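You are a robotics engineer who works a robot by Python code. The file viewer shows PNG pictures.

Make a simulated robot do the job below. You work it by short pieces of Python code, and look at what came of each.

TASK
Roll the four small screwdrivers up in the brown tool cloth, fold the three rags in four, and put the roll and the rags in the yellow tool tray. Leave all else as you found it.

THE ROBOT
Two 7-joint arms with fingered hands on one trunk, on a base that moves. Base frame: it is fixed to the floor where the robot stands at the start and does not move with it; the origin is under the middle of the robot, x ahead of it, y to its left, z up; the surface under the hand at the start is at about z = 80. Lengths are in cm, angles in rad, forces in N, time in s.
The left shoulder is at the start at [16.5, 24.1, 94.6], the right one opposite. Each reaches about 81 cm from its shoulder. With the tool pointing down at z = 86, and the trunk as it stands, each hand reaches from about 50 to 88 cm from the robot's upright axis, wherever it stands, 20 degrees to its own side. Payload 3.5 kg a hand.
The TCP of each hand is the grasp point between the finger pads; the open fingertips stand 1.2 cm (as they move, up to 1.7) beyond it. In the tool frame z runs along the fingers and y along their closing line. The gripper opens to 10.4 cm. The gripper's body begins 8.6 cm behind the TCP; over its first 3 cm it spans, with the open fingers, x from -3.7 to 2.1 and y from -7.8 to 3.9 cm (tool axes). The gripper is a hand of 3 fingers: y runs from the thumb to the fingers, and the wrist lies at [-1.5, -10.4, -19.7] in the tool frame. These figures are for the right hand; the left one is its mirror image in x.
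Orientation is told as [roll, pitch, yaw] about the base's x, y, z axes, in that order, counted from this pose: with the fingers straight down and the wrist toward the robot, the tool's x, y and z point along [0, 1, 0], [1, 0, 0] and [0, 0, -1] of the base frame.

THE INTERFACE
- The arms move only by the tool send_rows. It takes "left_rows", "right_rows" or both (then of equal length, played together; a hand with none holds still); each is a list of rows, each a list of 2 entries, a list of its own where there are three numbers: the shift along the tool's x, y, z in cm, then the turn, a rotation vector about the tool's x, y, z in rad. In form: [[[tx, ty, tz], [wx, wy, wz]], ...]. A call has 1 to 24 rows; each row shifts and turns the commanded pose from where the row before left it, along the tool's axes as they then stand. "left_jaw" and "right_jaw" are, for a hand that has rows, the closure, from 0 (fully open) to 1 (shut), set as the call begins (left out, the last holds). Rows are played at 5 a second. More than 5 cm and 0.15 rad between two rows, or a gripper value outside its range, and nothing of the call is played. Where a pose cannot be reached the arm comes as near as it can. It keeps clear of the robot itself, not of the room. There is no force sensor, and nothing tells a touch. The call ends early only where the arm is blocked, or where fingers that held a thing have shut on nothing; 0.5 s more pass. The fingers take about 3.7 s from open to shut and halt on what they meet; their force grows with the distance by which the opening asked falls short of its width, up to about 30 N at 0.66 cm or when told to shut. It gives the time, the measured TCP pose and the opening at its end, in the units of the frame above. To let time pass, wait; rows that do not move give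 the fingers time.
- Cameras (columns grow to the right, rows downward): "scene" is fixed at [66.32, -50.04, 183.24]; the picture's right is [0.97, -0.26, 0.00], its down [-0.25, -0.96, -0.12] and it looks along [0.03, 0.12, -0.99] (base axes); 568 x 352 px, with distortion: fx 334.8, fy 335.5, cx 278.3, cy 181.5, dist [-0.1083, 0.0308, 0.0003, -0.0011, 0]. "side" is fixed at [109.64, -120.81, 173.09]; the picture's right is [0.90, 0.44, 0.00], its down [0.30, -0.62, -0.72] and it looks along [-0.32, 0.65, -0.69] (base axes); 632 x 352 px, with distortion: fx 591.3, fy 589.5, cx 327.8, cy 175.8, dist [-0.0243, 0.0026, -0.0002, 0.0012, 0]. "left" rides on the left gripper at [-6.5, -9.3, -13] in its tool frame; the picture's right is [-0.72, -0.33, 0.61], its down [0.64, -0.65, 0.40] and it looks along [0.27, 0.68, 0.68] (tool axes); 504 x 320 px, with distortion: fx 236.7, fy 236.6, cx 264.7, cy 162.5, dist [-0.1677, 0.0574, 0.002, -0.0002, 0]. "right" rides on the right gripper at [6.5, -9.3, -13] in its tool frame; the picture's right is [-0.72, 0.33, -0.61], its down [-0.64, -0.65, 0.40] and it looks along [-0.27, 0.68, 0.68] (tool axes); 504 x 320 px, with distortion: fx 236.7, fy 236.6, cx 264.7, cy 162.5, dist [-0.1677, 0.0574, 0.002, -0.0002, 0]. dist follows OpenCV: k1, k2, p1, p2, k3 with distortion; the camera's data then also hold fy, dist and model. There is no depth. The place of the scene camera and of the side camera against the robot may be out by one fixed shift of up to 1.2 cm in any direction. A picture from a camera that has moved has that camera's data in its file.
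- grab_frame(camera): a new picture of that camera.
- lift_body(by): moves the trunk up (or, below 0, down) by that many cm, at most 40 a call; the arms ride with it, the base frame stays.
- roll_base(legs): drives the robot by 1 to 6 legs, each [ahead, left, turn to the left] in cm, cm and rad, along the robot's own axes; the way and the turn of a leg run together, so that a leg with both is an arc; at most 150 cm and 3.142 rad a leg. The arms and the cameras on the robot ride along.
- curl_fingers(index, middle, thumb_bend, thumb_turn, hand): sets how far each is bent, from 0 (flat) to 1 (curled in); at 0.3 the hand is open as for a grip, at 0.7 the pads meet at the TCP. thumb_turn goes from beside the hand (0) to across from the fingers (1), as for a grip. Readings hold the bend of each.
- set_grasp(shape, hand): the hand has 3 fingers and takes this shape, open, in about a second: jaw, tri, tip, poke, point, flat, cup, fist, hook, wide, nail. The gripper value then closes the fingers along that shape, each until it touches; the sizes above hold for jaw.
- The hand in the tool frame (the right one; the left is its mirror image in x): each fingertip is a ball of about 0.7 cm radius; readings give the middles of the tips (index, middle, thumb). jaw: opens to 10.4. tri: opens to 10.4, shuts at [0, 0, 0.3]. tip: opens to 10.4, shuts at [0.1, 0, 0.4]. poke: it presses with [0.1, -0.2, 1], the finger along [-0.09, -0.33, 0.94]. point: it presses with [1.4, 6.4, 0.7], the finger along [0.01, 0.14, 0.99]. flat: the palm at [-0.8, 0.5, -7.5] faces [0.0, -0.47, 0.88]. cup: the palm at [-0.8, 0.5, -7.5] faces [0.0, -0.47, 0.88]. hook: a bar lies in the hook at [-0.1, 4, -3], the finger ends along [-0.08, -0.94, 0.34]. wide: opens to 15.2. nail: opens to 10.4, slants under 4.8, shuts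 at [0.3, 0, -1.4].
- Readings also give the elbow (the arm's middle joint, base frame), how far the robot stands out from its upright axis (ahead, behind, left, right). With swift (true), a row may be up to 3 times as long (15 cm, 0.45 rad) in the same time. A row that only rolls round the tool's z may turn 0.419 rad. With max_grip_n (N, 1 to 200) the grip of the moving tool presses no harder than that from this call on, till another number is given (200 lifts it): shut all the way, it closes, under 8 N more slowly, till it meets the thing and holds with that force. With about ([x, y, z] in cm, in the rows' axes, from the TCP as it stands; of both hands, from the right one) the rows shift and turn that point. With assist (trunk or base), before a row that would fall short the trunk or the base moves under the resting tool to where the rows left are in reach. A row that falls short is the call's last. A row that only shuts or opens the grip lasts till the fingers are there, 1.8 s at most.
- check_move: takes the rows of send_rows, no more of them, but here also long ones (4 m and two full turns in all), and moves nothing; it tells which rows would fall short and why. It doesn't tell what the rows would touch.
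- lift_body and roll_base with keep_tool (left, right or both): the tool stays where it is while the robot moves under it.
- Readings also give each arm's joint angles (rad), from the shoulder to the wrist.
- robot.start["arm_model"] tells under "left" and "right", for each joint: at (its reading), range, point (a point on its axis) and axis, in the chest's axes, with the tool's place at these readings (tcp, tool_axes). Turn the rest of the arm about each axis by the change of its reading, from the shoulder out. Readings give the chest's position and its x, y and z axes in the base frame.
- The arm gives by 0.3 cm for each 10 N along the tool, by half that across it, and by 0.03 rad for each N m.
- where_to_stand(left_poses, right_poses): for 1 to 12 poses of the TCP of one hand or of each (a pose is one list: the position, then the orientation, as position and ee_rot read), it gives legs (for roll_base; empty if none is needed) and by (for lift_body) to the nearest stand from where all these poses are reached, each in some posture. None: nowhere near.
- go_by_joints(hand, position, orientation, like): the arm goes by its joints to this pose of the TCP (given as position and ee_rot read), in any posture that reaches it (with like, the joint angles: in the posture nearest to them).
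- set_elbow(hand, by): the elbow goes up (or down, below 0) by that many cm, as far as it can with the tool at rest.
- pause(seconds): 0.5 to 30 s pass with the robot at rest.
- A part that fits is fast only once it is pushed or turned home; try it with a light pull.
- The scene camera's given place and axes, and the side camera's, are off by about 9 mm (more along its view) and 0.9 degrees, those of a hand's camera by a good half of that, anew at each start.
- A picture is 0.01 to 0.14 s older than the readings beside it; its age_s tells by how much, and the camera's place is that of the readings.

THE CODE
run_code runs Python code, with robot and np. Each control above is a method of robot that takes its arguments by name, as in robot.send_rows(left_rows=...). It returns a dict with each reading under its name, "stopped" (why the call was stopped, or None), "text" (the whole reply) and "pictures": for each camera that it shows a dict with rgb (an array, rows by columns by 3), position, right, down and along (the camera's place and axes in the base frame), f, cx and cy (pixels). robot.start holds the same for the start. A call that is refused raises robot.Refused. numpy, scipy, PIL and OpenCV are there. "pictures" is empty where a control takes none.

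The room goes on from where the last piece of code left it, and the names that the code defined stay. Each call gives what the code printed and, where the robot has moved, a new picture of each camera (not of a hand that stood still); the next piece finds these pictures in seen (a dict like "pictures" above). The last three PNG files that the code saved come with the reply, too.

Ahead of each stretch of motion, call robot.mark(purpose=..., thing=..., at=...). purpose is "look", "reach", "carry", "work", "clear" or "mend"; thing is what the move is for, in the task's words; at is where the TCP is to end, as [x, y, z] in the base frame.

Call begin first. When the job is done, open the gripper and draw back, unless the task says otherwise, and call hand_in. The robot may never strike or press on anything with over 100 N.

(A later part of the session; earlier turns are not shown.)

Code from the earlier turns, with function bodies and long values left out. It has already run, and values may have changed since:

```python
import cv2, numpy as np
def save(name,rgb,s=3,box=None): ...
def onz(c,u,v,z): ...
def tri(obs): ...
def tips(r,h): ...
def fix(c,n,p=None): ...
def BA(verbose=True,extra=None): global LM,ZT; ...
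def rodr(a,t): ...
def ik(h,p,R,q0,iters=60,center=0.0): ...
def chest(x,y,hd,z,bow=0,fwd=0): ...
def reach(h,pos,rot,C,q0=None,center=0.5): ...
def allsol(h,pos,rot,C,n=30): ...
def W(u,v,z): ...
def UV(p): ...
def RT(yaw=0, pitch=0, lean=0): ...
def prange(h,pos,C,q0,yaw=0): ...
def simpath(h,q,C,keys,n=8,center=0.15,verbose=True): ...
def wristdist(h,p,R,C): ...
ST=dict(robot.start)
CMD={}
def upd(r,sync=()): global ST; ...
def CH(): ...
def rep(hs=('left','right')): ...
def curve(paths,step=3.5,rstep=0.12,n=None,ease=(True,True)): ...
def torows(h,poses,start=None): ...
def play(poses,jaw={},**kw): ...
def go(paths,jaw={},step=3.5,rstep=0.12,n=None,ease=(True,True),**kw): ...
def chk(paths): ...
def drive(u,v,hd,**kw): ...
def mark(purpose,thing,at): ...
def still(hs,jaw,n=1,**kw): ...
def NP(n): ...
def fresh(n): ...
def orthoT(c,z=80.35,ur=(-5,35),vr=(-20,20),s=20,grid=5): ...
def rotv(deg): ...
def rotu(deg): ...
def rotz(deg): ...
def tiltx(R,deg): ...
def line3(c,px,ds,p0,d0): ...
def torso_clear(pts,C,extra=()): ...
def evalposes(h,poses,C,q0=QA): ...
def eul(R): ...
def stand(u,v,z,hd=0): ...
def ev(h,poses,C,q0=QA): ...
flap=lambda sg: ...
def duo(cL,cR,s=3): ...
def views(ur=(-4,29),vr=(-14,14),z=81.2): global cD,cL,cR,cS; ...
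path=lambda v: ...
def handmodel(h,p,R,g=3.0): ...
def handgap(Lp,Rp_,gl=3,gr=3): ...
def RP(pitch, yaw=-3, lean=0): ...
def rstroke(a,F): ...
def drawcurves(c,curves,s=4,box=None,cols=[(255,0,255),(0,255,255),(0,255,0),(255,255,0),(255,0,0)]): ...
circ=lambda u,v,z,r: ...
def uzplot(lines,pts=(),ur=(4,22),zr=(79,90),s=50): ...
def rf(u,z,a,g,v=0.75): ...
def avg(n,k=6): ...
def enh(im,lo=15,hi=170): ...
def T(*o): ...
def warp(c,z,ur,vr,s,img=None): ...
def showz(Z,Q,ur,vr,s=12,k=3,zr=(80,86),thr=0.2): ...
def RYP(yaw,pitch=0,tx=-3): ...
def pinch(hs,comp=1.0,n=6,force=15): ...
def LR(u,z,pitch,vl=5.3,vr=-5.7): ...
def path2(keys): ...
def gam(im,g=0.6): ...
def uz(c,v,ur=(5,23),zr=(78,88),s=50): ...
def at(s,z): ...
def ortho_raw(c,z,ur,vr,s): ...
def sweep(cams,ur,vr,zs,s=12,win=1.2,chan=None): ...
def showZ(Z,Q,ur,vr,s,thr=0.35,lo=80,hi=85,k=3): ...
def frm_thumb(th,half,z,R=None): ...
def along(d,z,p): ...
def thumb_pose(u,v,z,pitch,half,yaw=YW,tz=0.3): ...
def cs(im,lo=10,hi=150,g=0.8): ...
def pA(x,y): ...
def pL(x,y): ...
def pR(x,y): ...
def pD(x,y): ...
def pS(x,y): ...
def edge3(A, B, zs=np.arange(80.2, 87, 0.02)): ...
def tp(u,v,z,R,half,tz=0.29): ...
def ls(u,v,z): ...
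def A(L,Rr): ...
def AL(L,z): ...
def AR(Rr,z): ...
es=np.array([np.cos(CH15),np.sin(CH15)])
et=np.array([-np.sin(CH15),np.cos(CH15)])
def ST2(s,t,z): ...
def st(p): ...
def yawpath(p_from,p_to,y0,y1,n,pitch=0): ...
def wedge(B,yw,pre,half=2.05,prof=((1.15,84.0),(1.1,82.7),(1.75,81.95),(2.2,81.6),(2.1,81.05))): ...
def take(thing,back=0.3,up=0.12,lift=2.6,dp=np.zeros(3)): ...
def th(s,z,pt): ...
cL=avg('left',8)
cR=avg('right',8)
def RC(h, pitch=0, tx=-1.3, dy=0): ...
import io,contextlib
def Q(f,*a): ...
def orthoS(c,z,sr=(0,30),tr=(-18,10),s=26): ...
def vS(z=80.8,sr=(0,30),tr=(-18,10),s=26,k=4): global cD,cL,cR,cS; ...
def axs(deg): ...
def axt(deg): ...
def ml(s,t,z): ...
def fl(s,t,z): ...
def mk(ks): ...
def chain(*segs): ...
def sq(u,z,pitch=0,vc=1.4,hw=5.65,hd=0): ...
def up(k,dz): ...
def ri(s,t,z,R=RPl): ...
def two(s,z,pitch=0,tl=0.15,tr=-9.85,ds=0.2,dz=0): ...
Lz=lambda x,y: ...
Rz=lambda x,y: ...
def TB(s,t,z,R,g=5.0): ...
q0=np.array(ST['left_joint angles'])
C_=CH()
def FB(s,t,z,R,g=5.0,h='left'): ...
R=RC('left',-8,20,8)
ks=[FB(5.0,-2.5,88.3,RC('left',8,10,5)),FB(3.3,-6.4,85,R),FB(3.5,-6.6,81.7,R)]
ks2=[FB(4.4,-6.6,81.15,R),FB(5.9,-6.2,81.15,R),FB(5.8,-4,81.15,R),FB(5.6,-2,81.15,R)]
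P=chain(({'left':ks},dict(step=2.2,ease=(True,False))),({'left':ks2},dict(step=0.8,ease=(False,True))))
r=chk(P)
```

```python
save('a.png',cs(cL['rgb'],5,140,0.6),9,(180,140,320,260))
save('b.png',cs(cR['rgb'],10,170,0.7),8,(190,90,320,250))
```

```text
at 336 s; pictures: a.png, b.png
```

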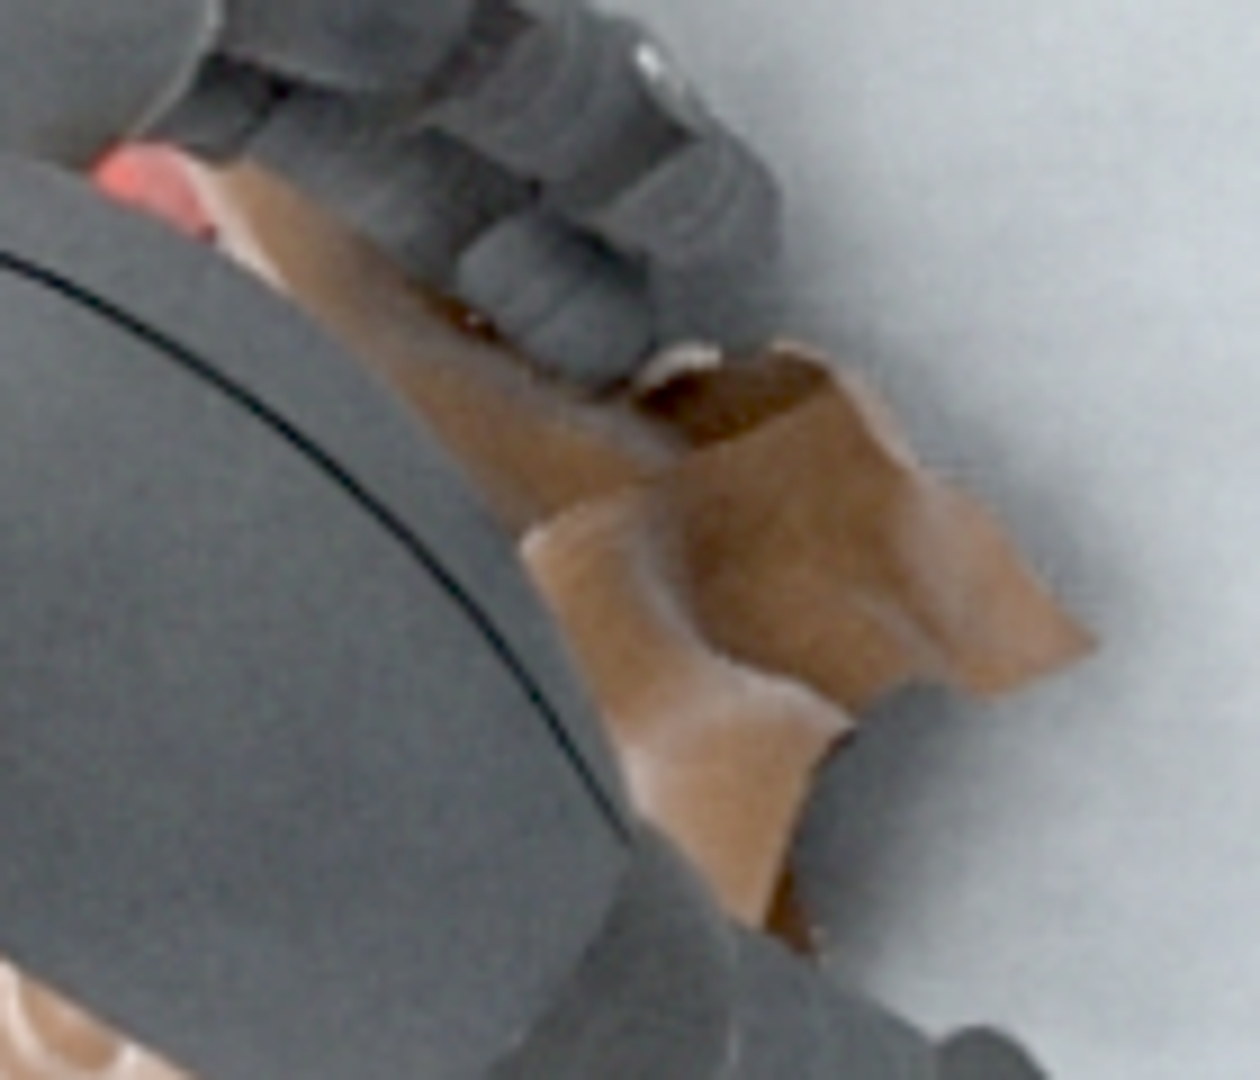

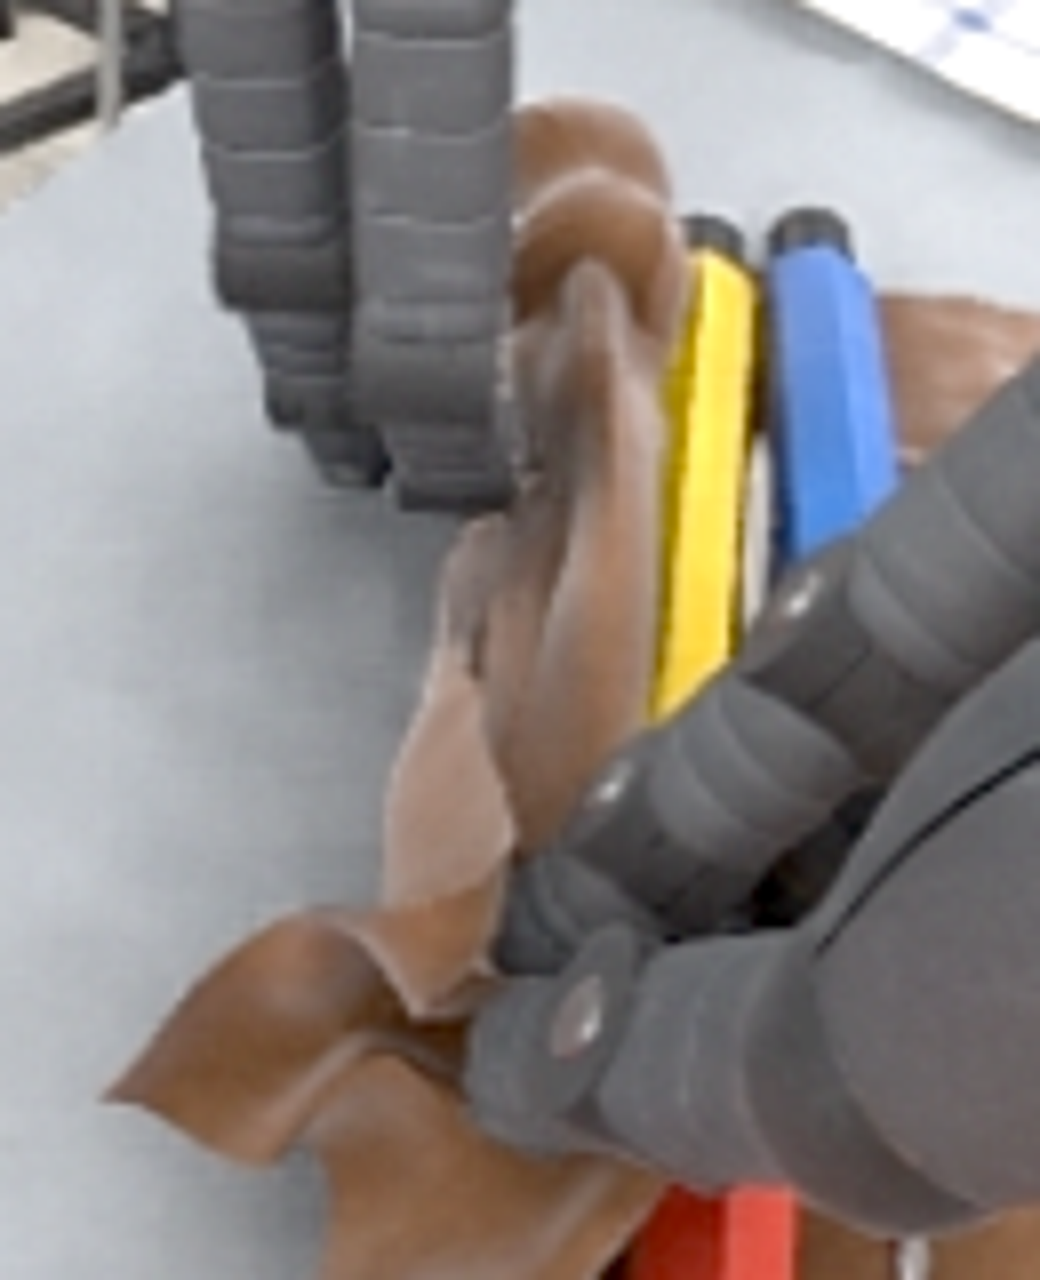

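```python
def MB(s,t,z,R,g=5.1,h='left'): return (ST2(s,t,z)-R@np.array([1.1 if h=='left' else -1.1,g,0.4]),R)
Rf=lambda p,tx=20:RC('left',p,tx,8)
ks=[MB(7.25,-1.7,81.2,Rf(-8)),MB(7.55,-1.5,82.1,Rf(-6)),MB(8.25,-1.2,82.85,Rf(-3,18)),MB(9.4,-0.9,83.2,Rf(0,15)),MB(10.6,-0.6,83.2,Rf(2,12))]
P=curve({'left':ks},step=0.7)
print(len(P['left']),min(handgap(k,CMD['right'],5,0.7) for k in P['left']))
r=chk(P)
if 'every row' in r['text']:
    mark('work','brown tool cloth',P['left'][-1][0])
    play(P)
    print([st(t).round(2) for t in tips(ST,'left')],ST['left_fingertips'])
    vS(82,(-2,28),(-20,10))
```

```text
11 (4.0, 6, 5)
every row is in reach
left fingertips at the last pose, as now bent (base frame): [[45.2, -34.7, 83.2], [46.8, -34.3, 83.1], [42.8, -25.1, 85.4]]
[array([ 8.89, -0.78, 83.28]), array([10.53, -0.69, 83.16]), array([ 8.17,  9.05, 85.43])] [[-0.55, 5.0, 0.36], [1.09, 5.14, 0.4], [0.01, -5.08, 0.28]]
at 339 s; pictures: scene, left, side, a.png, b.png, c.png
```

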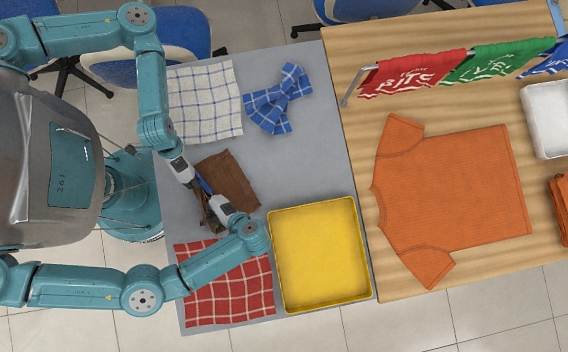

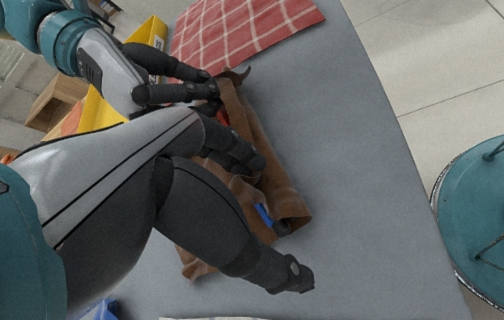

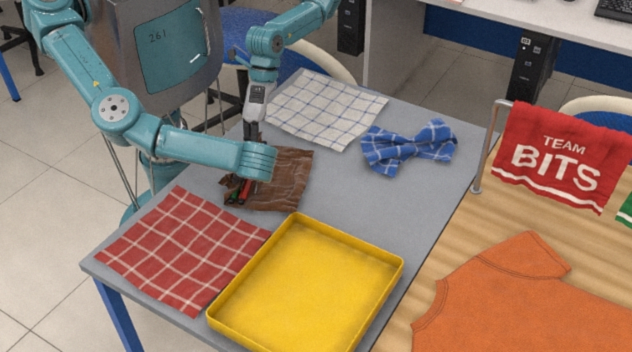

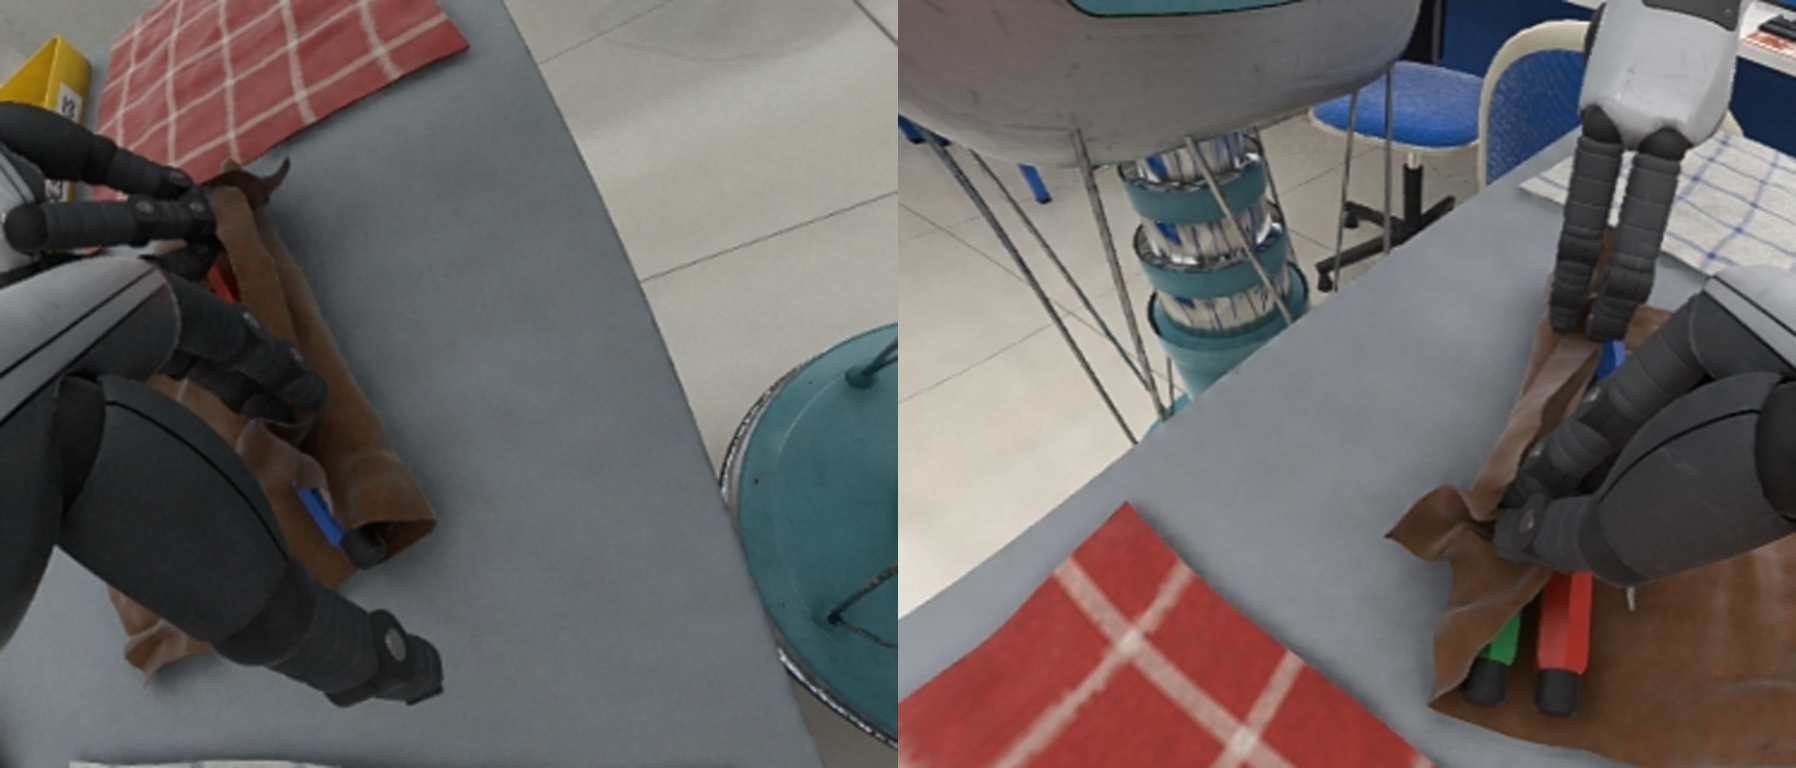

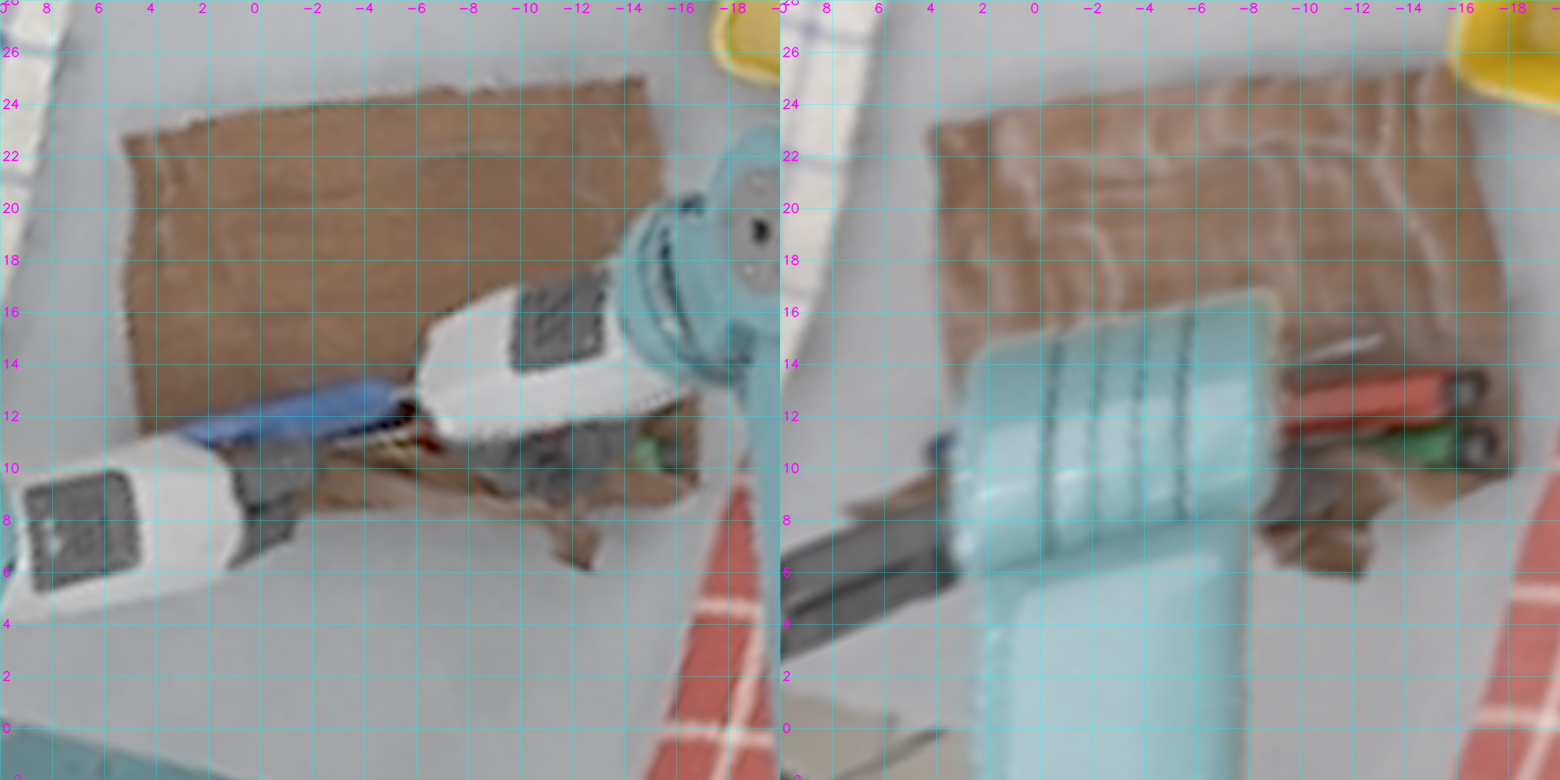

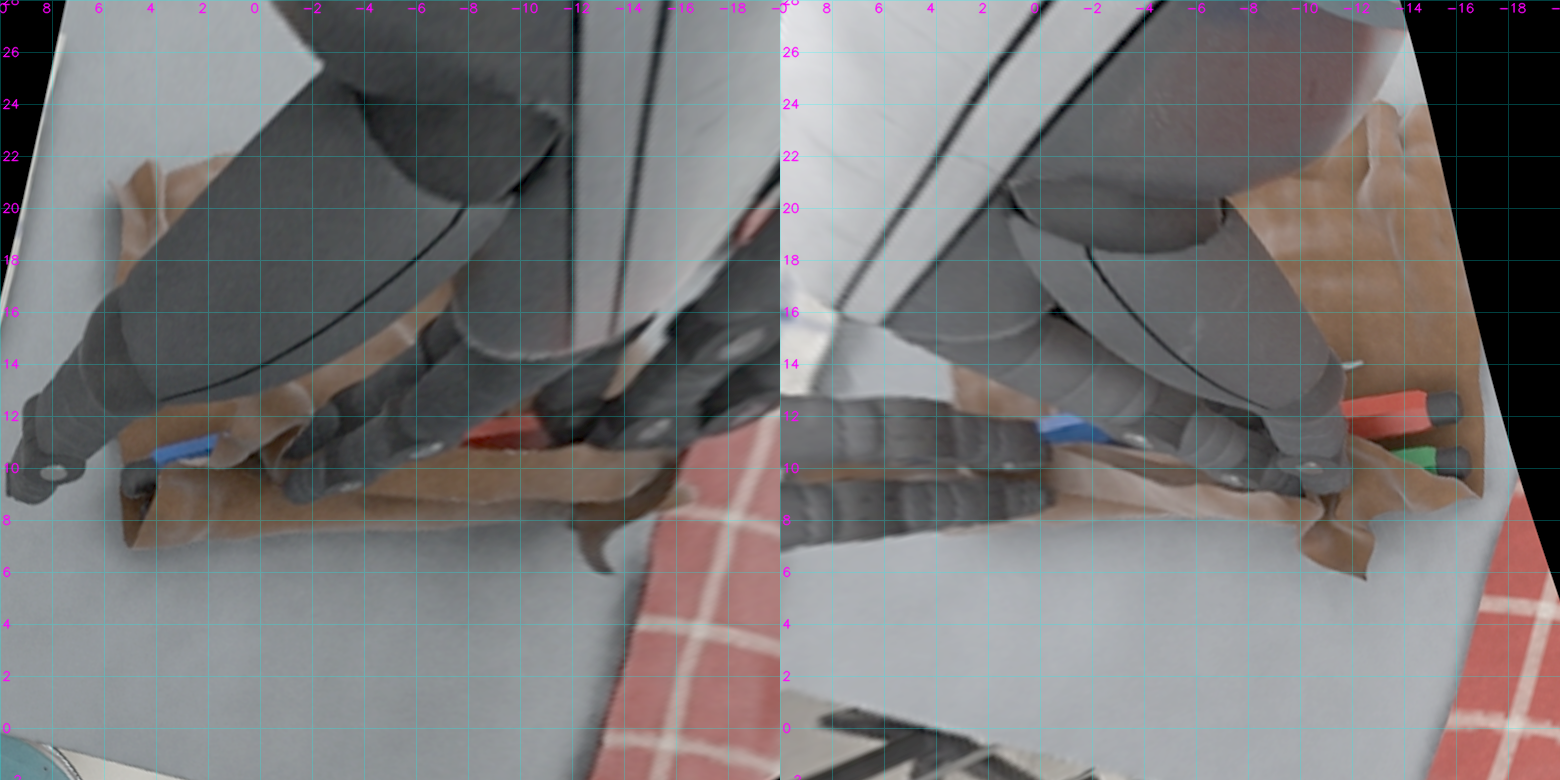

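```python
ks=[MB(11.5,-0.2,83.1,Rf(1,12)),MB(12.5,0.3,83.05,Rf(-2,12))]
P=curve({'left':ks},step=0.6)
mark('work','brown tool cloth',P['left'][-1][0])
play(P)
print([st(t).round(2) for t in tips(ST,'left')],ST['left_fingertips'])
vS(82,(-2,28),(-20,10))
save('c.png',np.hstack([cs(cL['rgb'],5,150,0.65)[60:260,170:330],cs(cR['rgb'],10,170,0.7)[100:300,190:350]]),5)
```

```text
[array([10.82,  0.12, 82.99]), array([12.47,  0.22, 82.98]), array([ 9.95,  9.93, 85.2 ])] [[-0.55, 5.0, 0.36], [1.09, 5.14, 0.4], [0.01, -5.08, 0.28]]
at 341 s; pictures: scene, left, side, a.png, b.png, c.png
```

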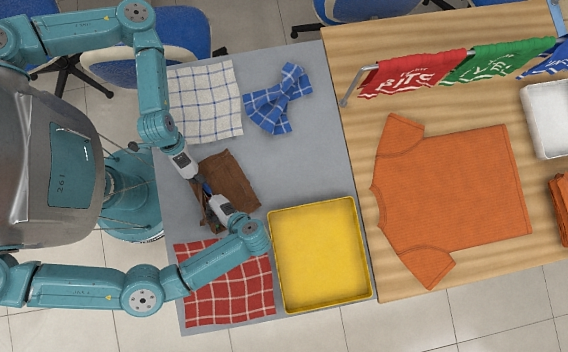

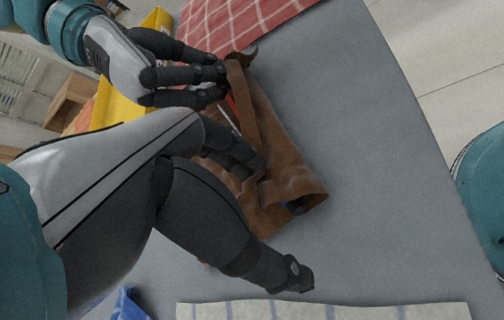

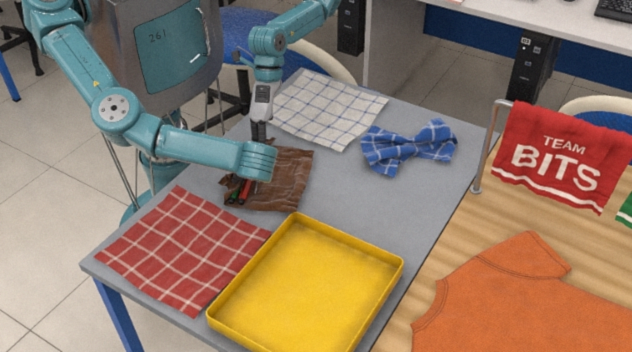

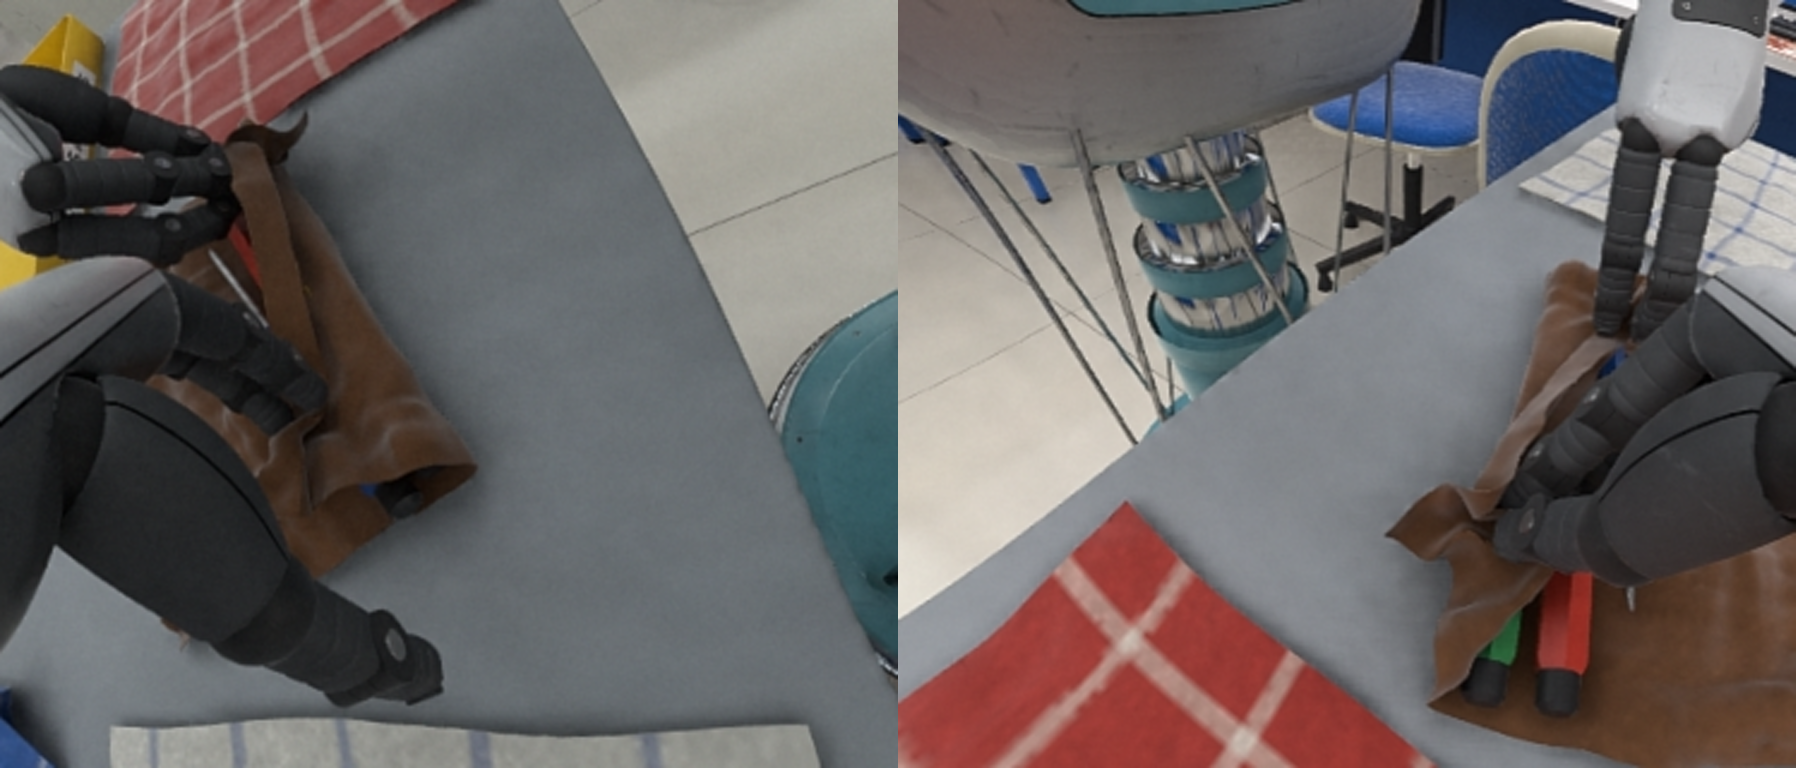

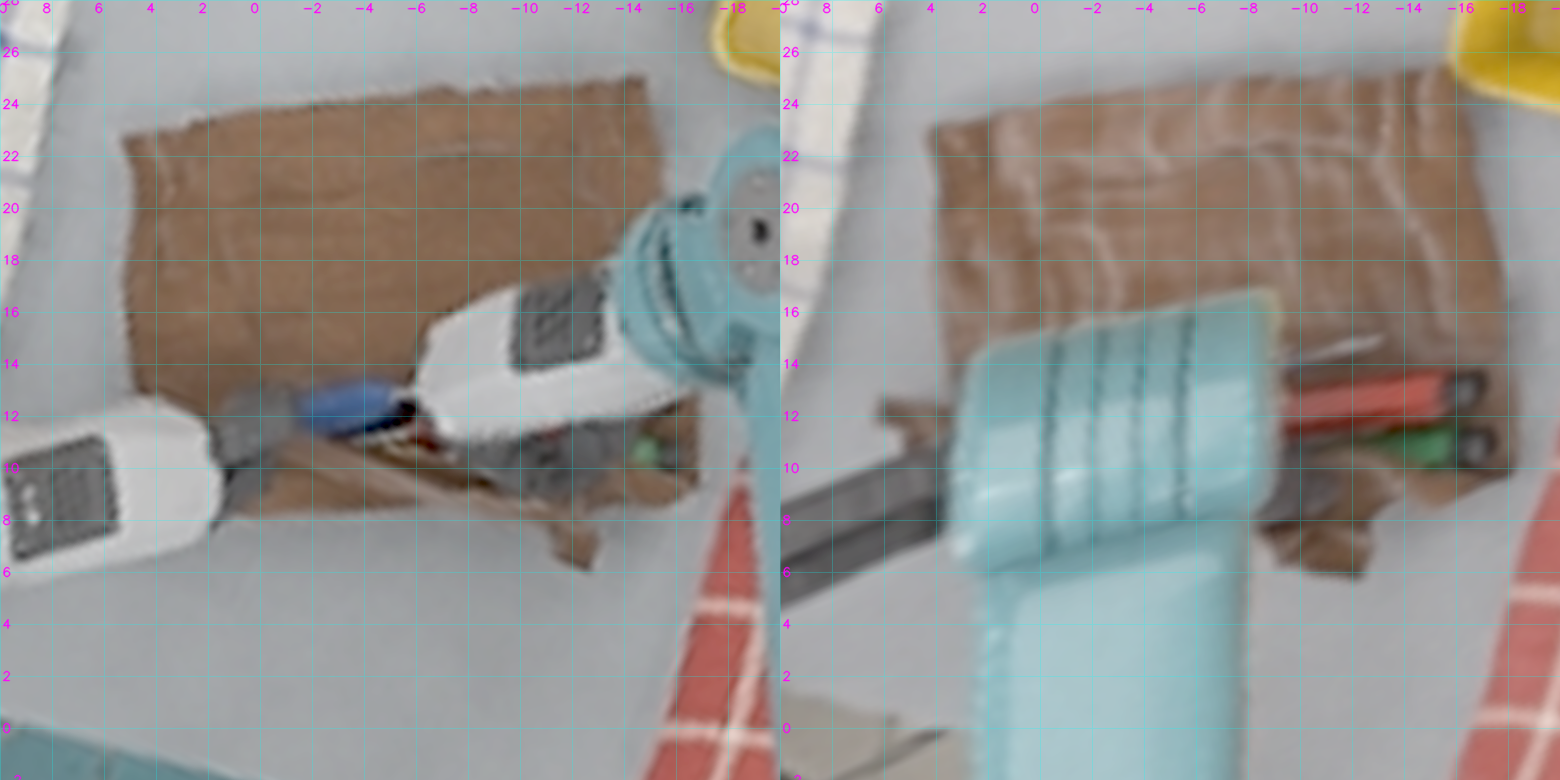

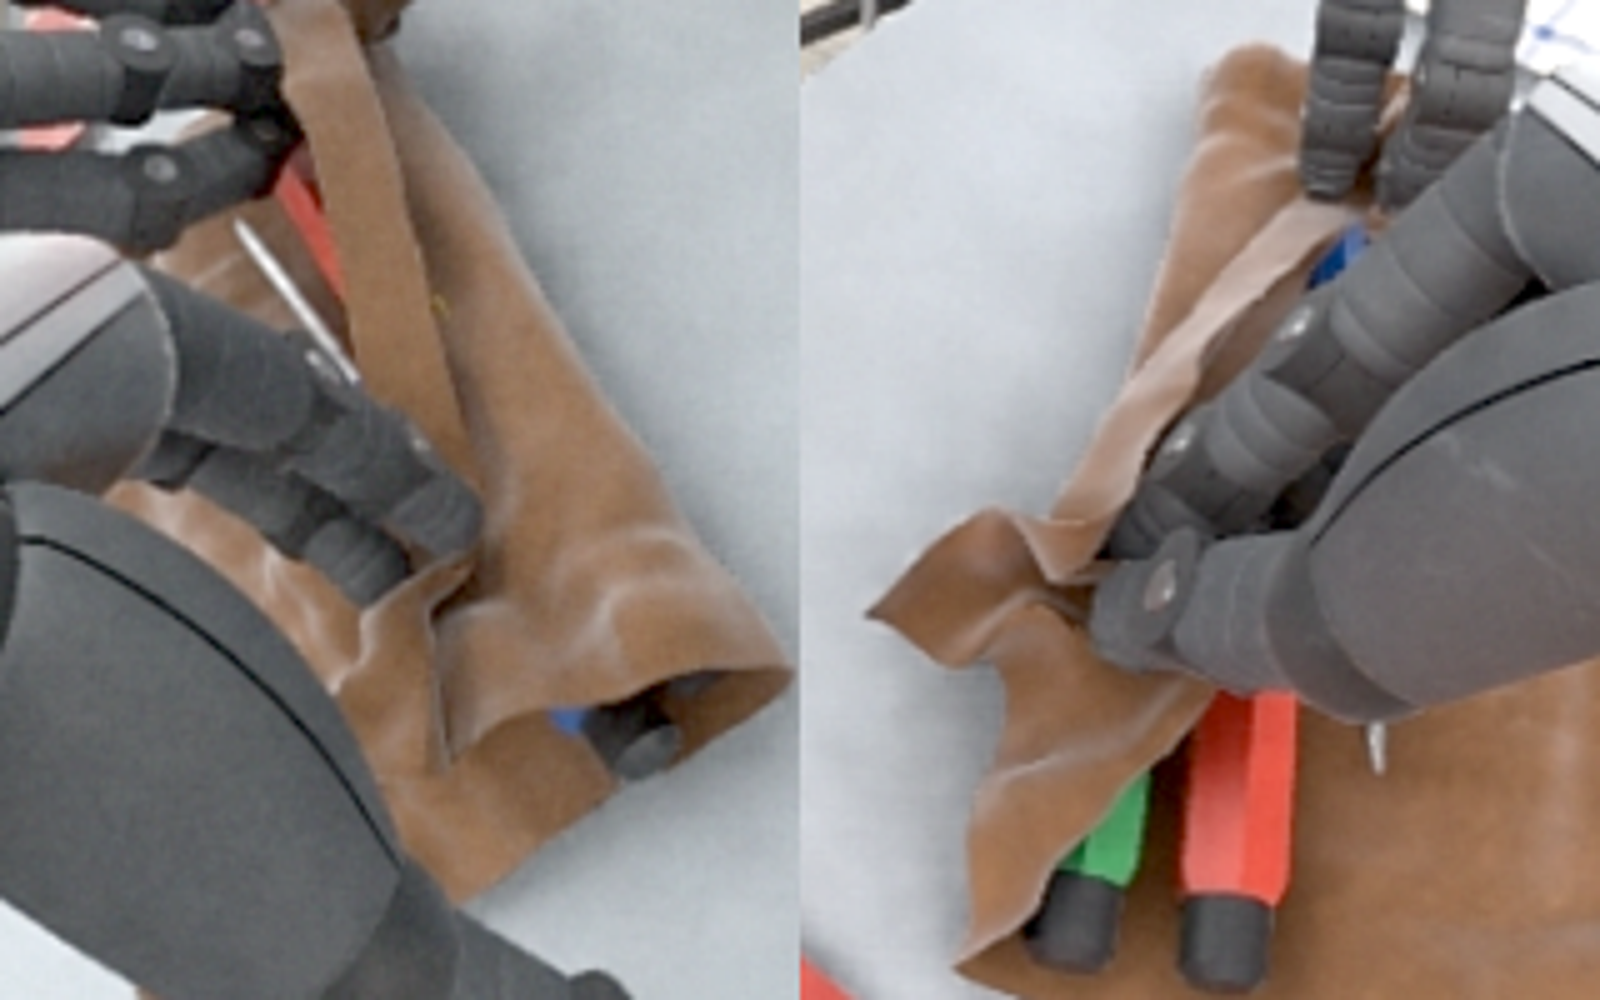

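```python
p0,R0=CMD['right']
es=ST2(1,0,0)-ST2(0,0,0);et=ST2(0,1,0)-ST2(0,0,0);ez=np.array([0,0,1.])
mark('work','brown tool cloth',ST2(9,-14,89))
play({'right':[(p0-et*0.25*i,R0) for i in (1,2,3)]},{'right':0.6})
P=curve({'right':[(p0+es*1.2-et*1.2+ez*1.5,R0),(p0+es*0.3-et*2.5+ez*4.8,RC('right',20,3,-3))]},step=1.8)
play(P)
rep()
vS(82,(-2,28),(-20,10))
save('c.png',np.hstack([cs(cL['rgb'],5,150,0.65)[30:230,170:330],cs(cR['rgb'],10,170,0.7)[100:300,170:330]]),5)
```

```text
Traceback (most recent call last):
  File "code179", line 2, in <module>
    es=ST2(1,0,0)-ST2(0,0,0);et=ST2(0,1,0)-ST2(0,0,0);ez=np.array([0,0,1.])
                                ~~~^^^^^^^
  File "code126", line 2, in ST2
    def ST2(s,t,z): q=es*s+et*t;return W(q[0],q[1],z)
                      ~~~~^~~~~
ValueError: operands could not be broadcast together with shapes (3,) (2,)
at 341 s; pictures: none, as the robot has not moved
```

```python
es=np.array([et[1],-et[0]]);print(es,et,st(ST2(3,4,81)))
DS=ST2(1,0,0)-ST2(0,0,0);DT=ST2(0,1,0)-ST2(0,0,0);DZ=np.array([0,0,1.])
p0,R0=CMD['right']
mark('work','brown tool cloth',ST2(10,-13.5,89))
play({'right':[(p0-DT*0.25*i,R0) for i in (1,2,3)]},{'right':0.6})
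P=curve({'right':[(p0+DS*1.2-DT*1.2+DZ*1.5,R0),(p0+DS*0.3-DT*2.5+DZ*4.8,RC('right',20,3,-3))]},step=1.8)
play(P)
rep()
vS(82,(-2,28),(-20,10))
save('c.png',np.hstack([cs(cL['rgb'],5,150,0.65)[30:230,170:330],cs(cR['rgb'],10,170,0.7)[100:300,170:330]]),5)
```

```text
[0.97 0.26] [-0.26  0.97] [ 3.  4. 81.]
t 343.3 stopped: None base [5.17, -21.84, -0.211] chest [10.58, -23.09, 117.07]
  left uvz [ 9.    7.53 84.41] err [-0.02 -0.06 -0.05] rot err 0.003 w 8.67 elbow [45.0, 5.2, 105.0] q [ 1.29  0.46 -1.45  1.96  0.97 -1.26  0.43]
     tips [[10.41, 2.9, 82.99], [11.98, 3.42, 82.98], [7.04, 12.15, 85.2]] tool [[-0.55, 5.0, 0.36], [1.09, 5.14, 0.4], [0.01, -5.08, 0.28]] bend [0.37, 0.36, 0.37, 0.98]
  right uvz [ 13.43 -10.27  88.89] err [-0.11  0.09 -0.01] rot err 0.004 w 4.15 elbow [31.3, -63.2, 107.3] q [ 1.35  0.45 -1.18  1.12  1.84 -1.73 -1.13]
     tips [[12.12, -7.71, 88.59], [13.66, -7.3, 88.06], [13.98, -13.06, 88.72]] tool [[0.59, 2.8, 0.39], [-1.09, 2.87, 0.35], [-0.01, -2.84, 0.32]] bend [0.54, 0.54, 0.54, 1.0]
at 343 s; pictures: scene, right, side, a.png, b.png, c.png
```

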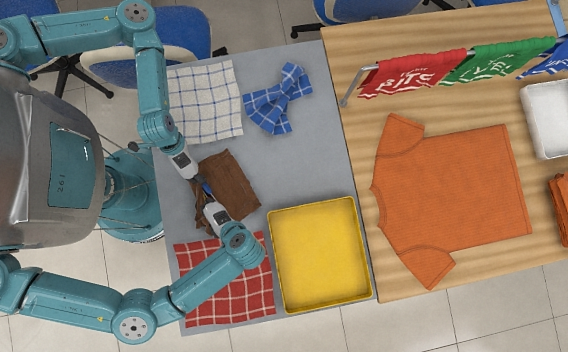

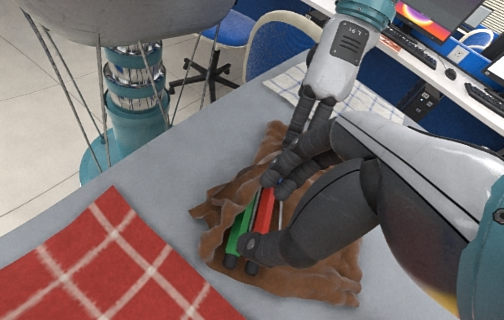

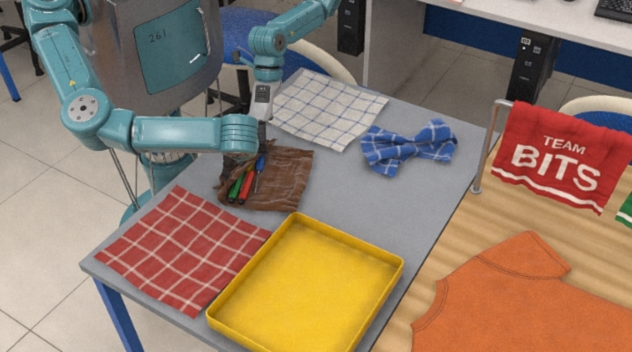

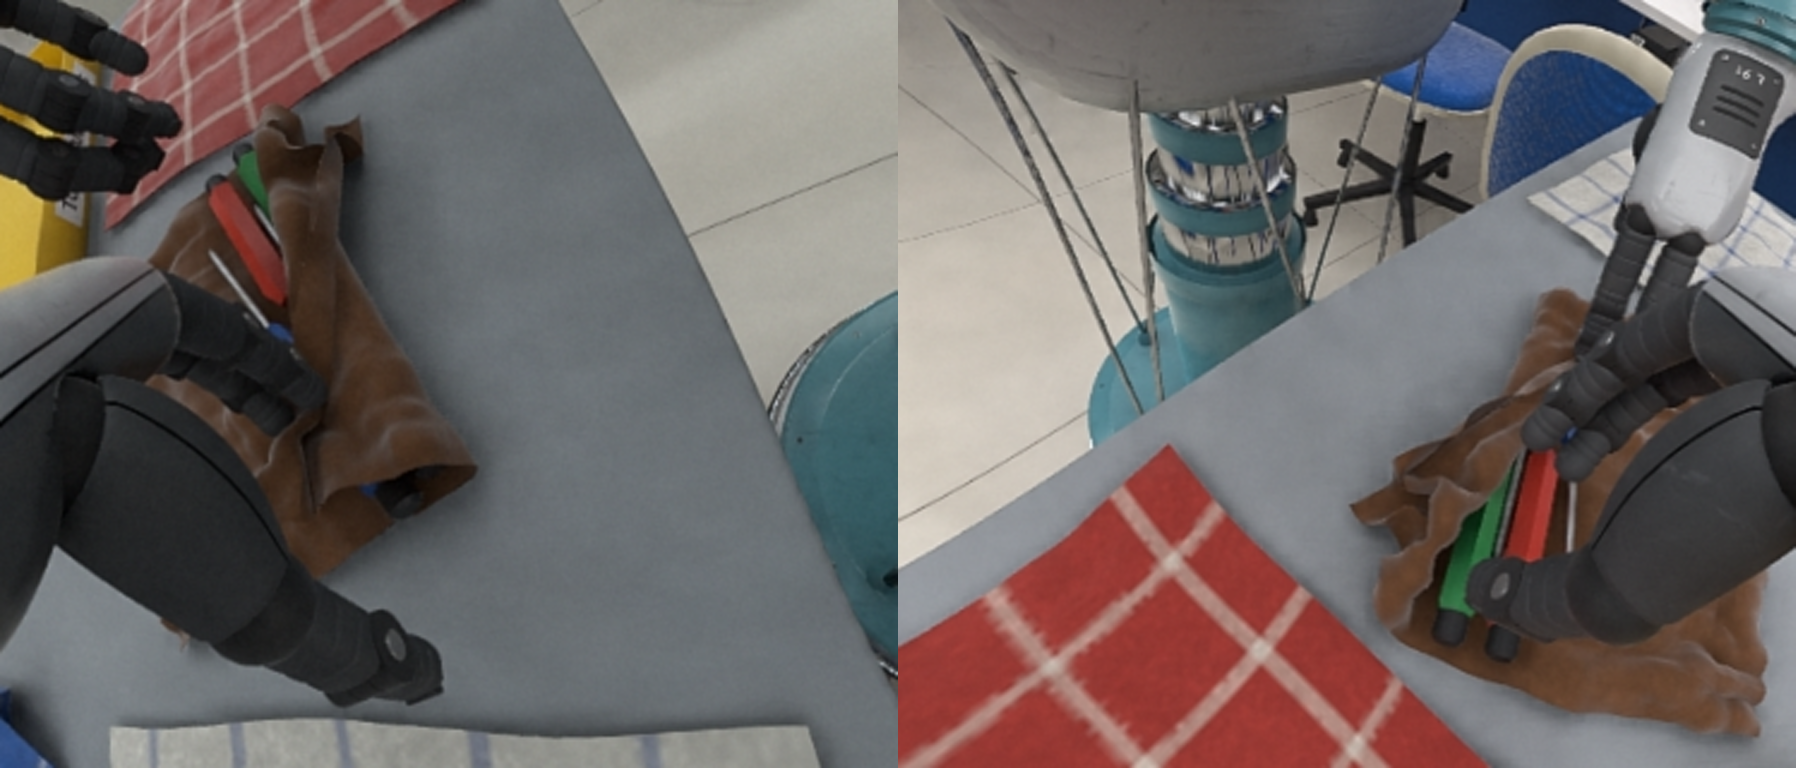

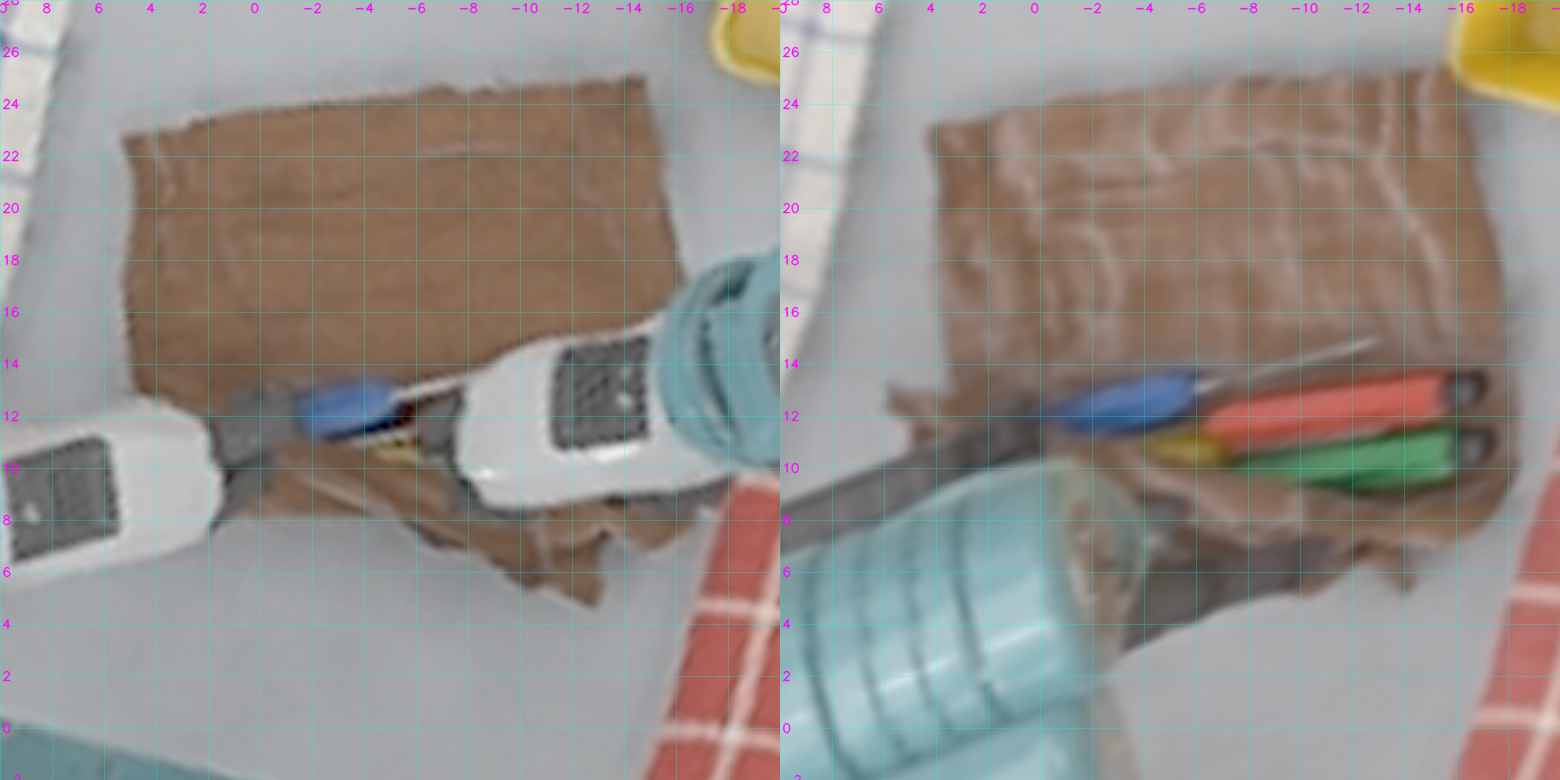

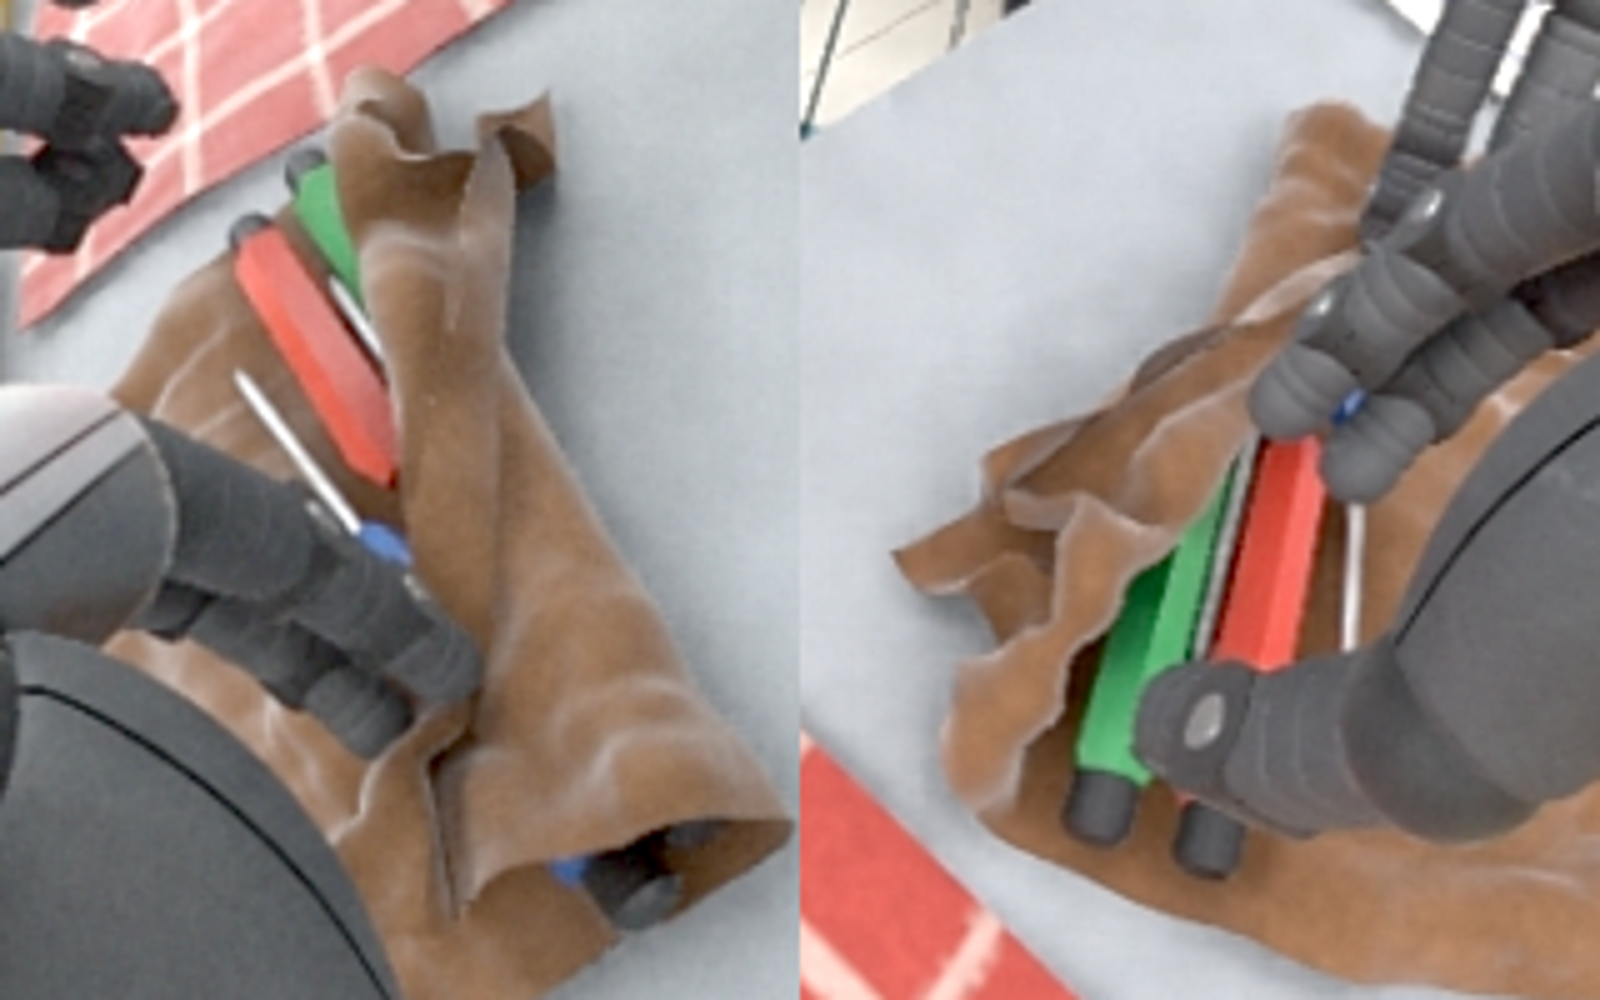

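```python
Lz=lambda x,y:(cL,170+(x+.5)/5-.5,30+(y+.5)/5-.5)
Rz=lambda x,y:(cR,170+(x-800+.5)/5-.5,100+(y+.5)/5-.5)
for nm,a,b in [('corner',(548,95),(893,550)),('e',(480,120),(985,460)),('greenbutt',(305,168),(1098,822)),('redbutt',(248,232),(1208,855))]:
    X,e=tri((Lz(*a),Rz(*b)));print(nm,st(X).round(2),e)
Lp=[(497,140),(512,180),(508,260),(503,340),(497,450),(492,560)]
Rp=[(985,460),(1040,430),(1110,410),(1140,370),(1180,340),(1230,322),(1290,280),(1350,255)]
with contextlib.redirect_stdout(io.StringIO()): E=edge3([Lz(*a) for a in Lp],[Rz(*b) for b in Rp])
for X in E: print(st(X).round(1))
print([st(onz(*Lz(*a),80.8)).round(1) for a in [(505,350),(570,460),(640,590),(720,710),(790,820)]])
print([st(onz(*Rz(*a),81.0)).round(1) for a in [(1240,450),(1160,600),(1110,760),(1295,450),(1230,650),(1355,510),(1350,640),(945,740),(980,810)]])
```

```text
corner [  4.09 -12.54  80.42] [0.03, 0.03]
e [  5.23 -10.78  82.57] [0.19, 0.19]
greenbutt [ 10.16 -15.94  81.05] [0.06, 0.06]
redbutt [ 12.38 -15.63  81.04] [0.07, 0.07]
[  5.4 -10.1  82.4]
[ 5.6 -9.3 82. ]
[ 6.6 -7.9 81.6]
[ 7.4 -5.8 82.2]
[ 8.5 -3.8 82. ]
[ 9.5 -1.8 82.1]
[array([ 7.8, -6.8, 80.8]), array([ 7.7, -3.5, 80.8]), array([ 7.6, -0.3, 80.8]), array([ 7.4,  2.5, 80.8]), array([ 7.2,  4.7, 80.8])]
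[array([ 9.9, -6.8, 81. ]), array([  9.6, -11.1,  81. ]), array([ 10. , -14.7,  81. ]), array([11.1, -6.1, 81. ]), array([ 11.4, -11.5,  81. ]), array([12.9, -6.9, 81. ]), array([ 13.8, -10. ,  81. ]), array([  6.9, -15.8,  81. ]), array([  8.1, -16.7,  81. ])]
at 343 s; pictures: none, as the robot has not moved
```

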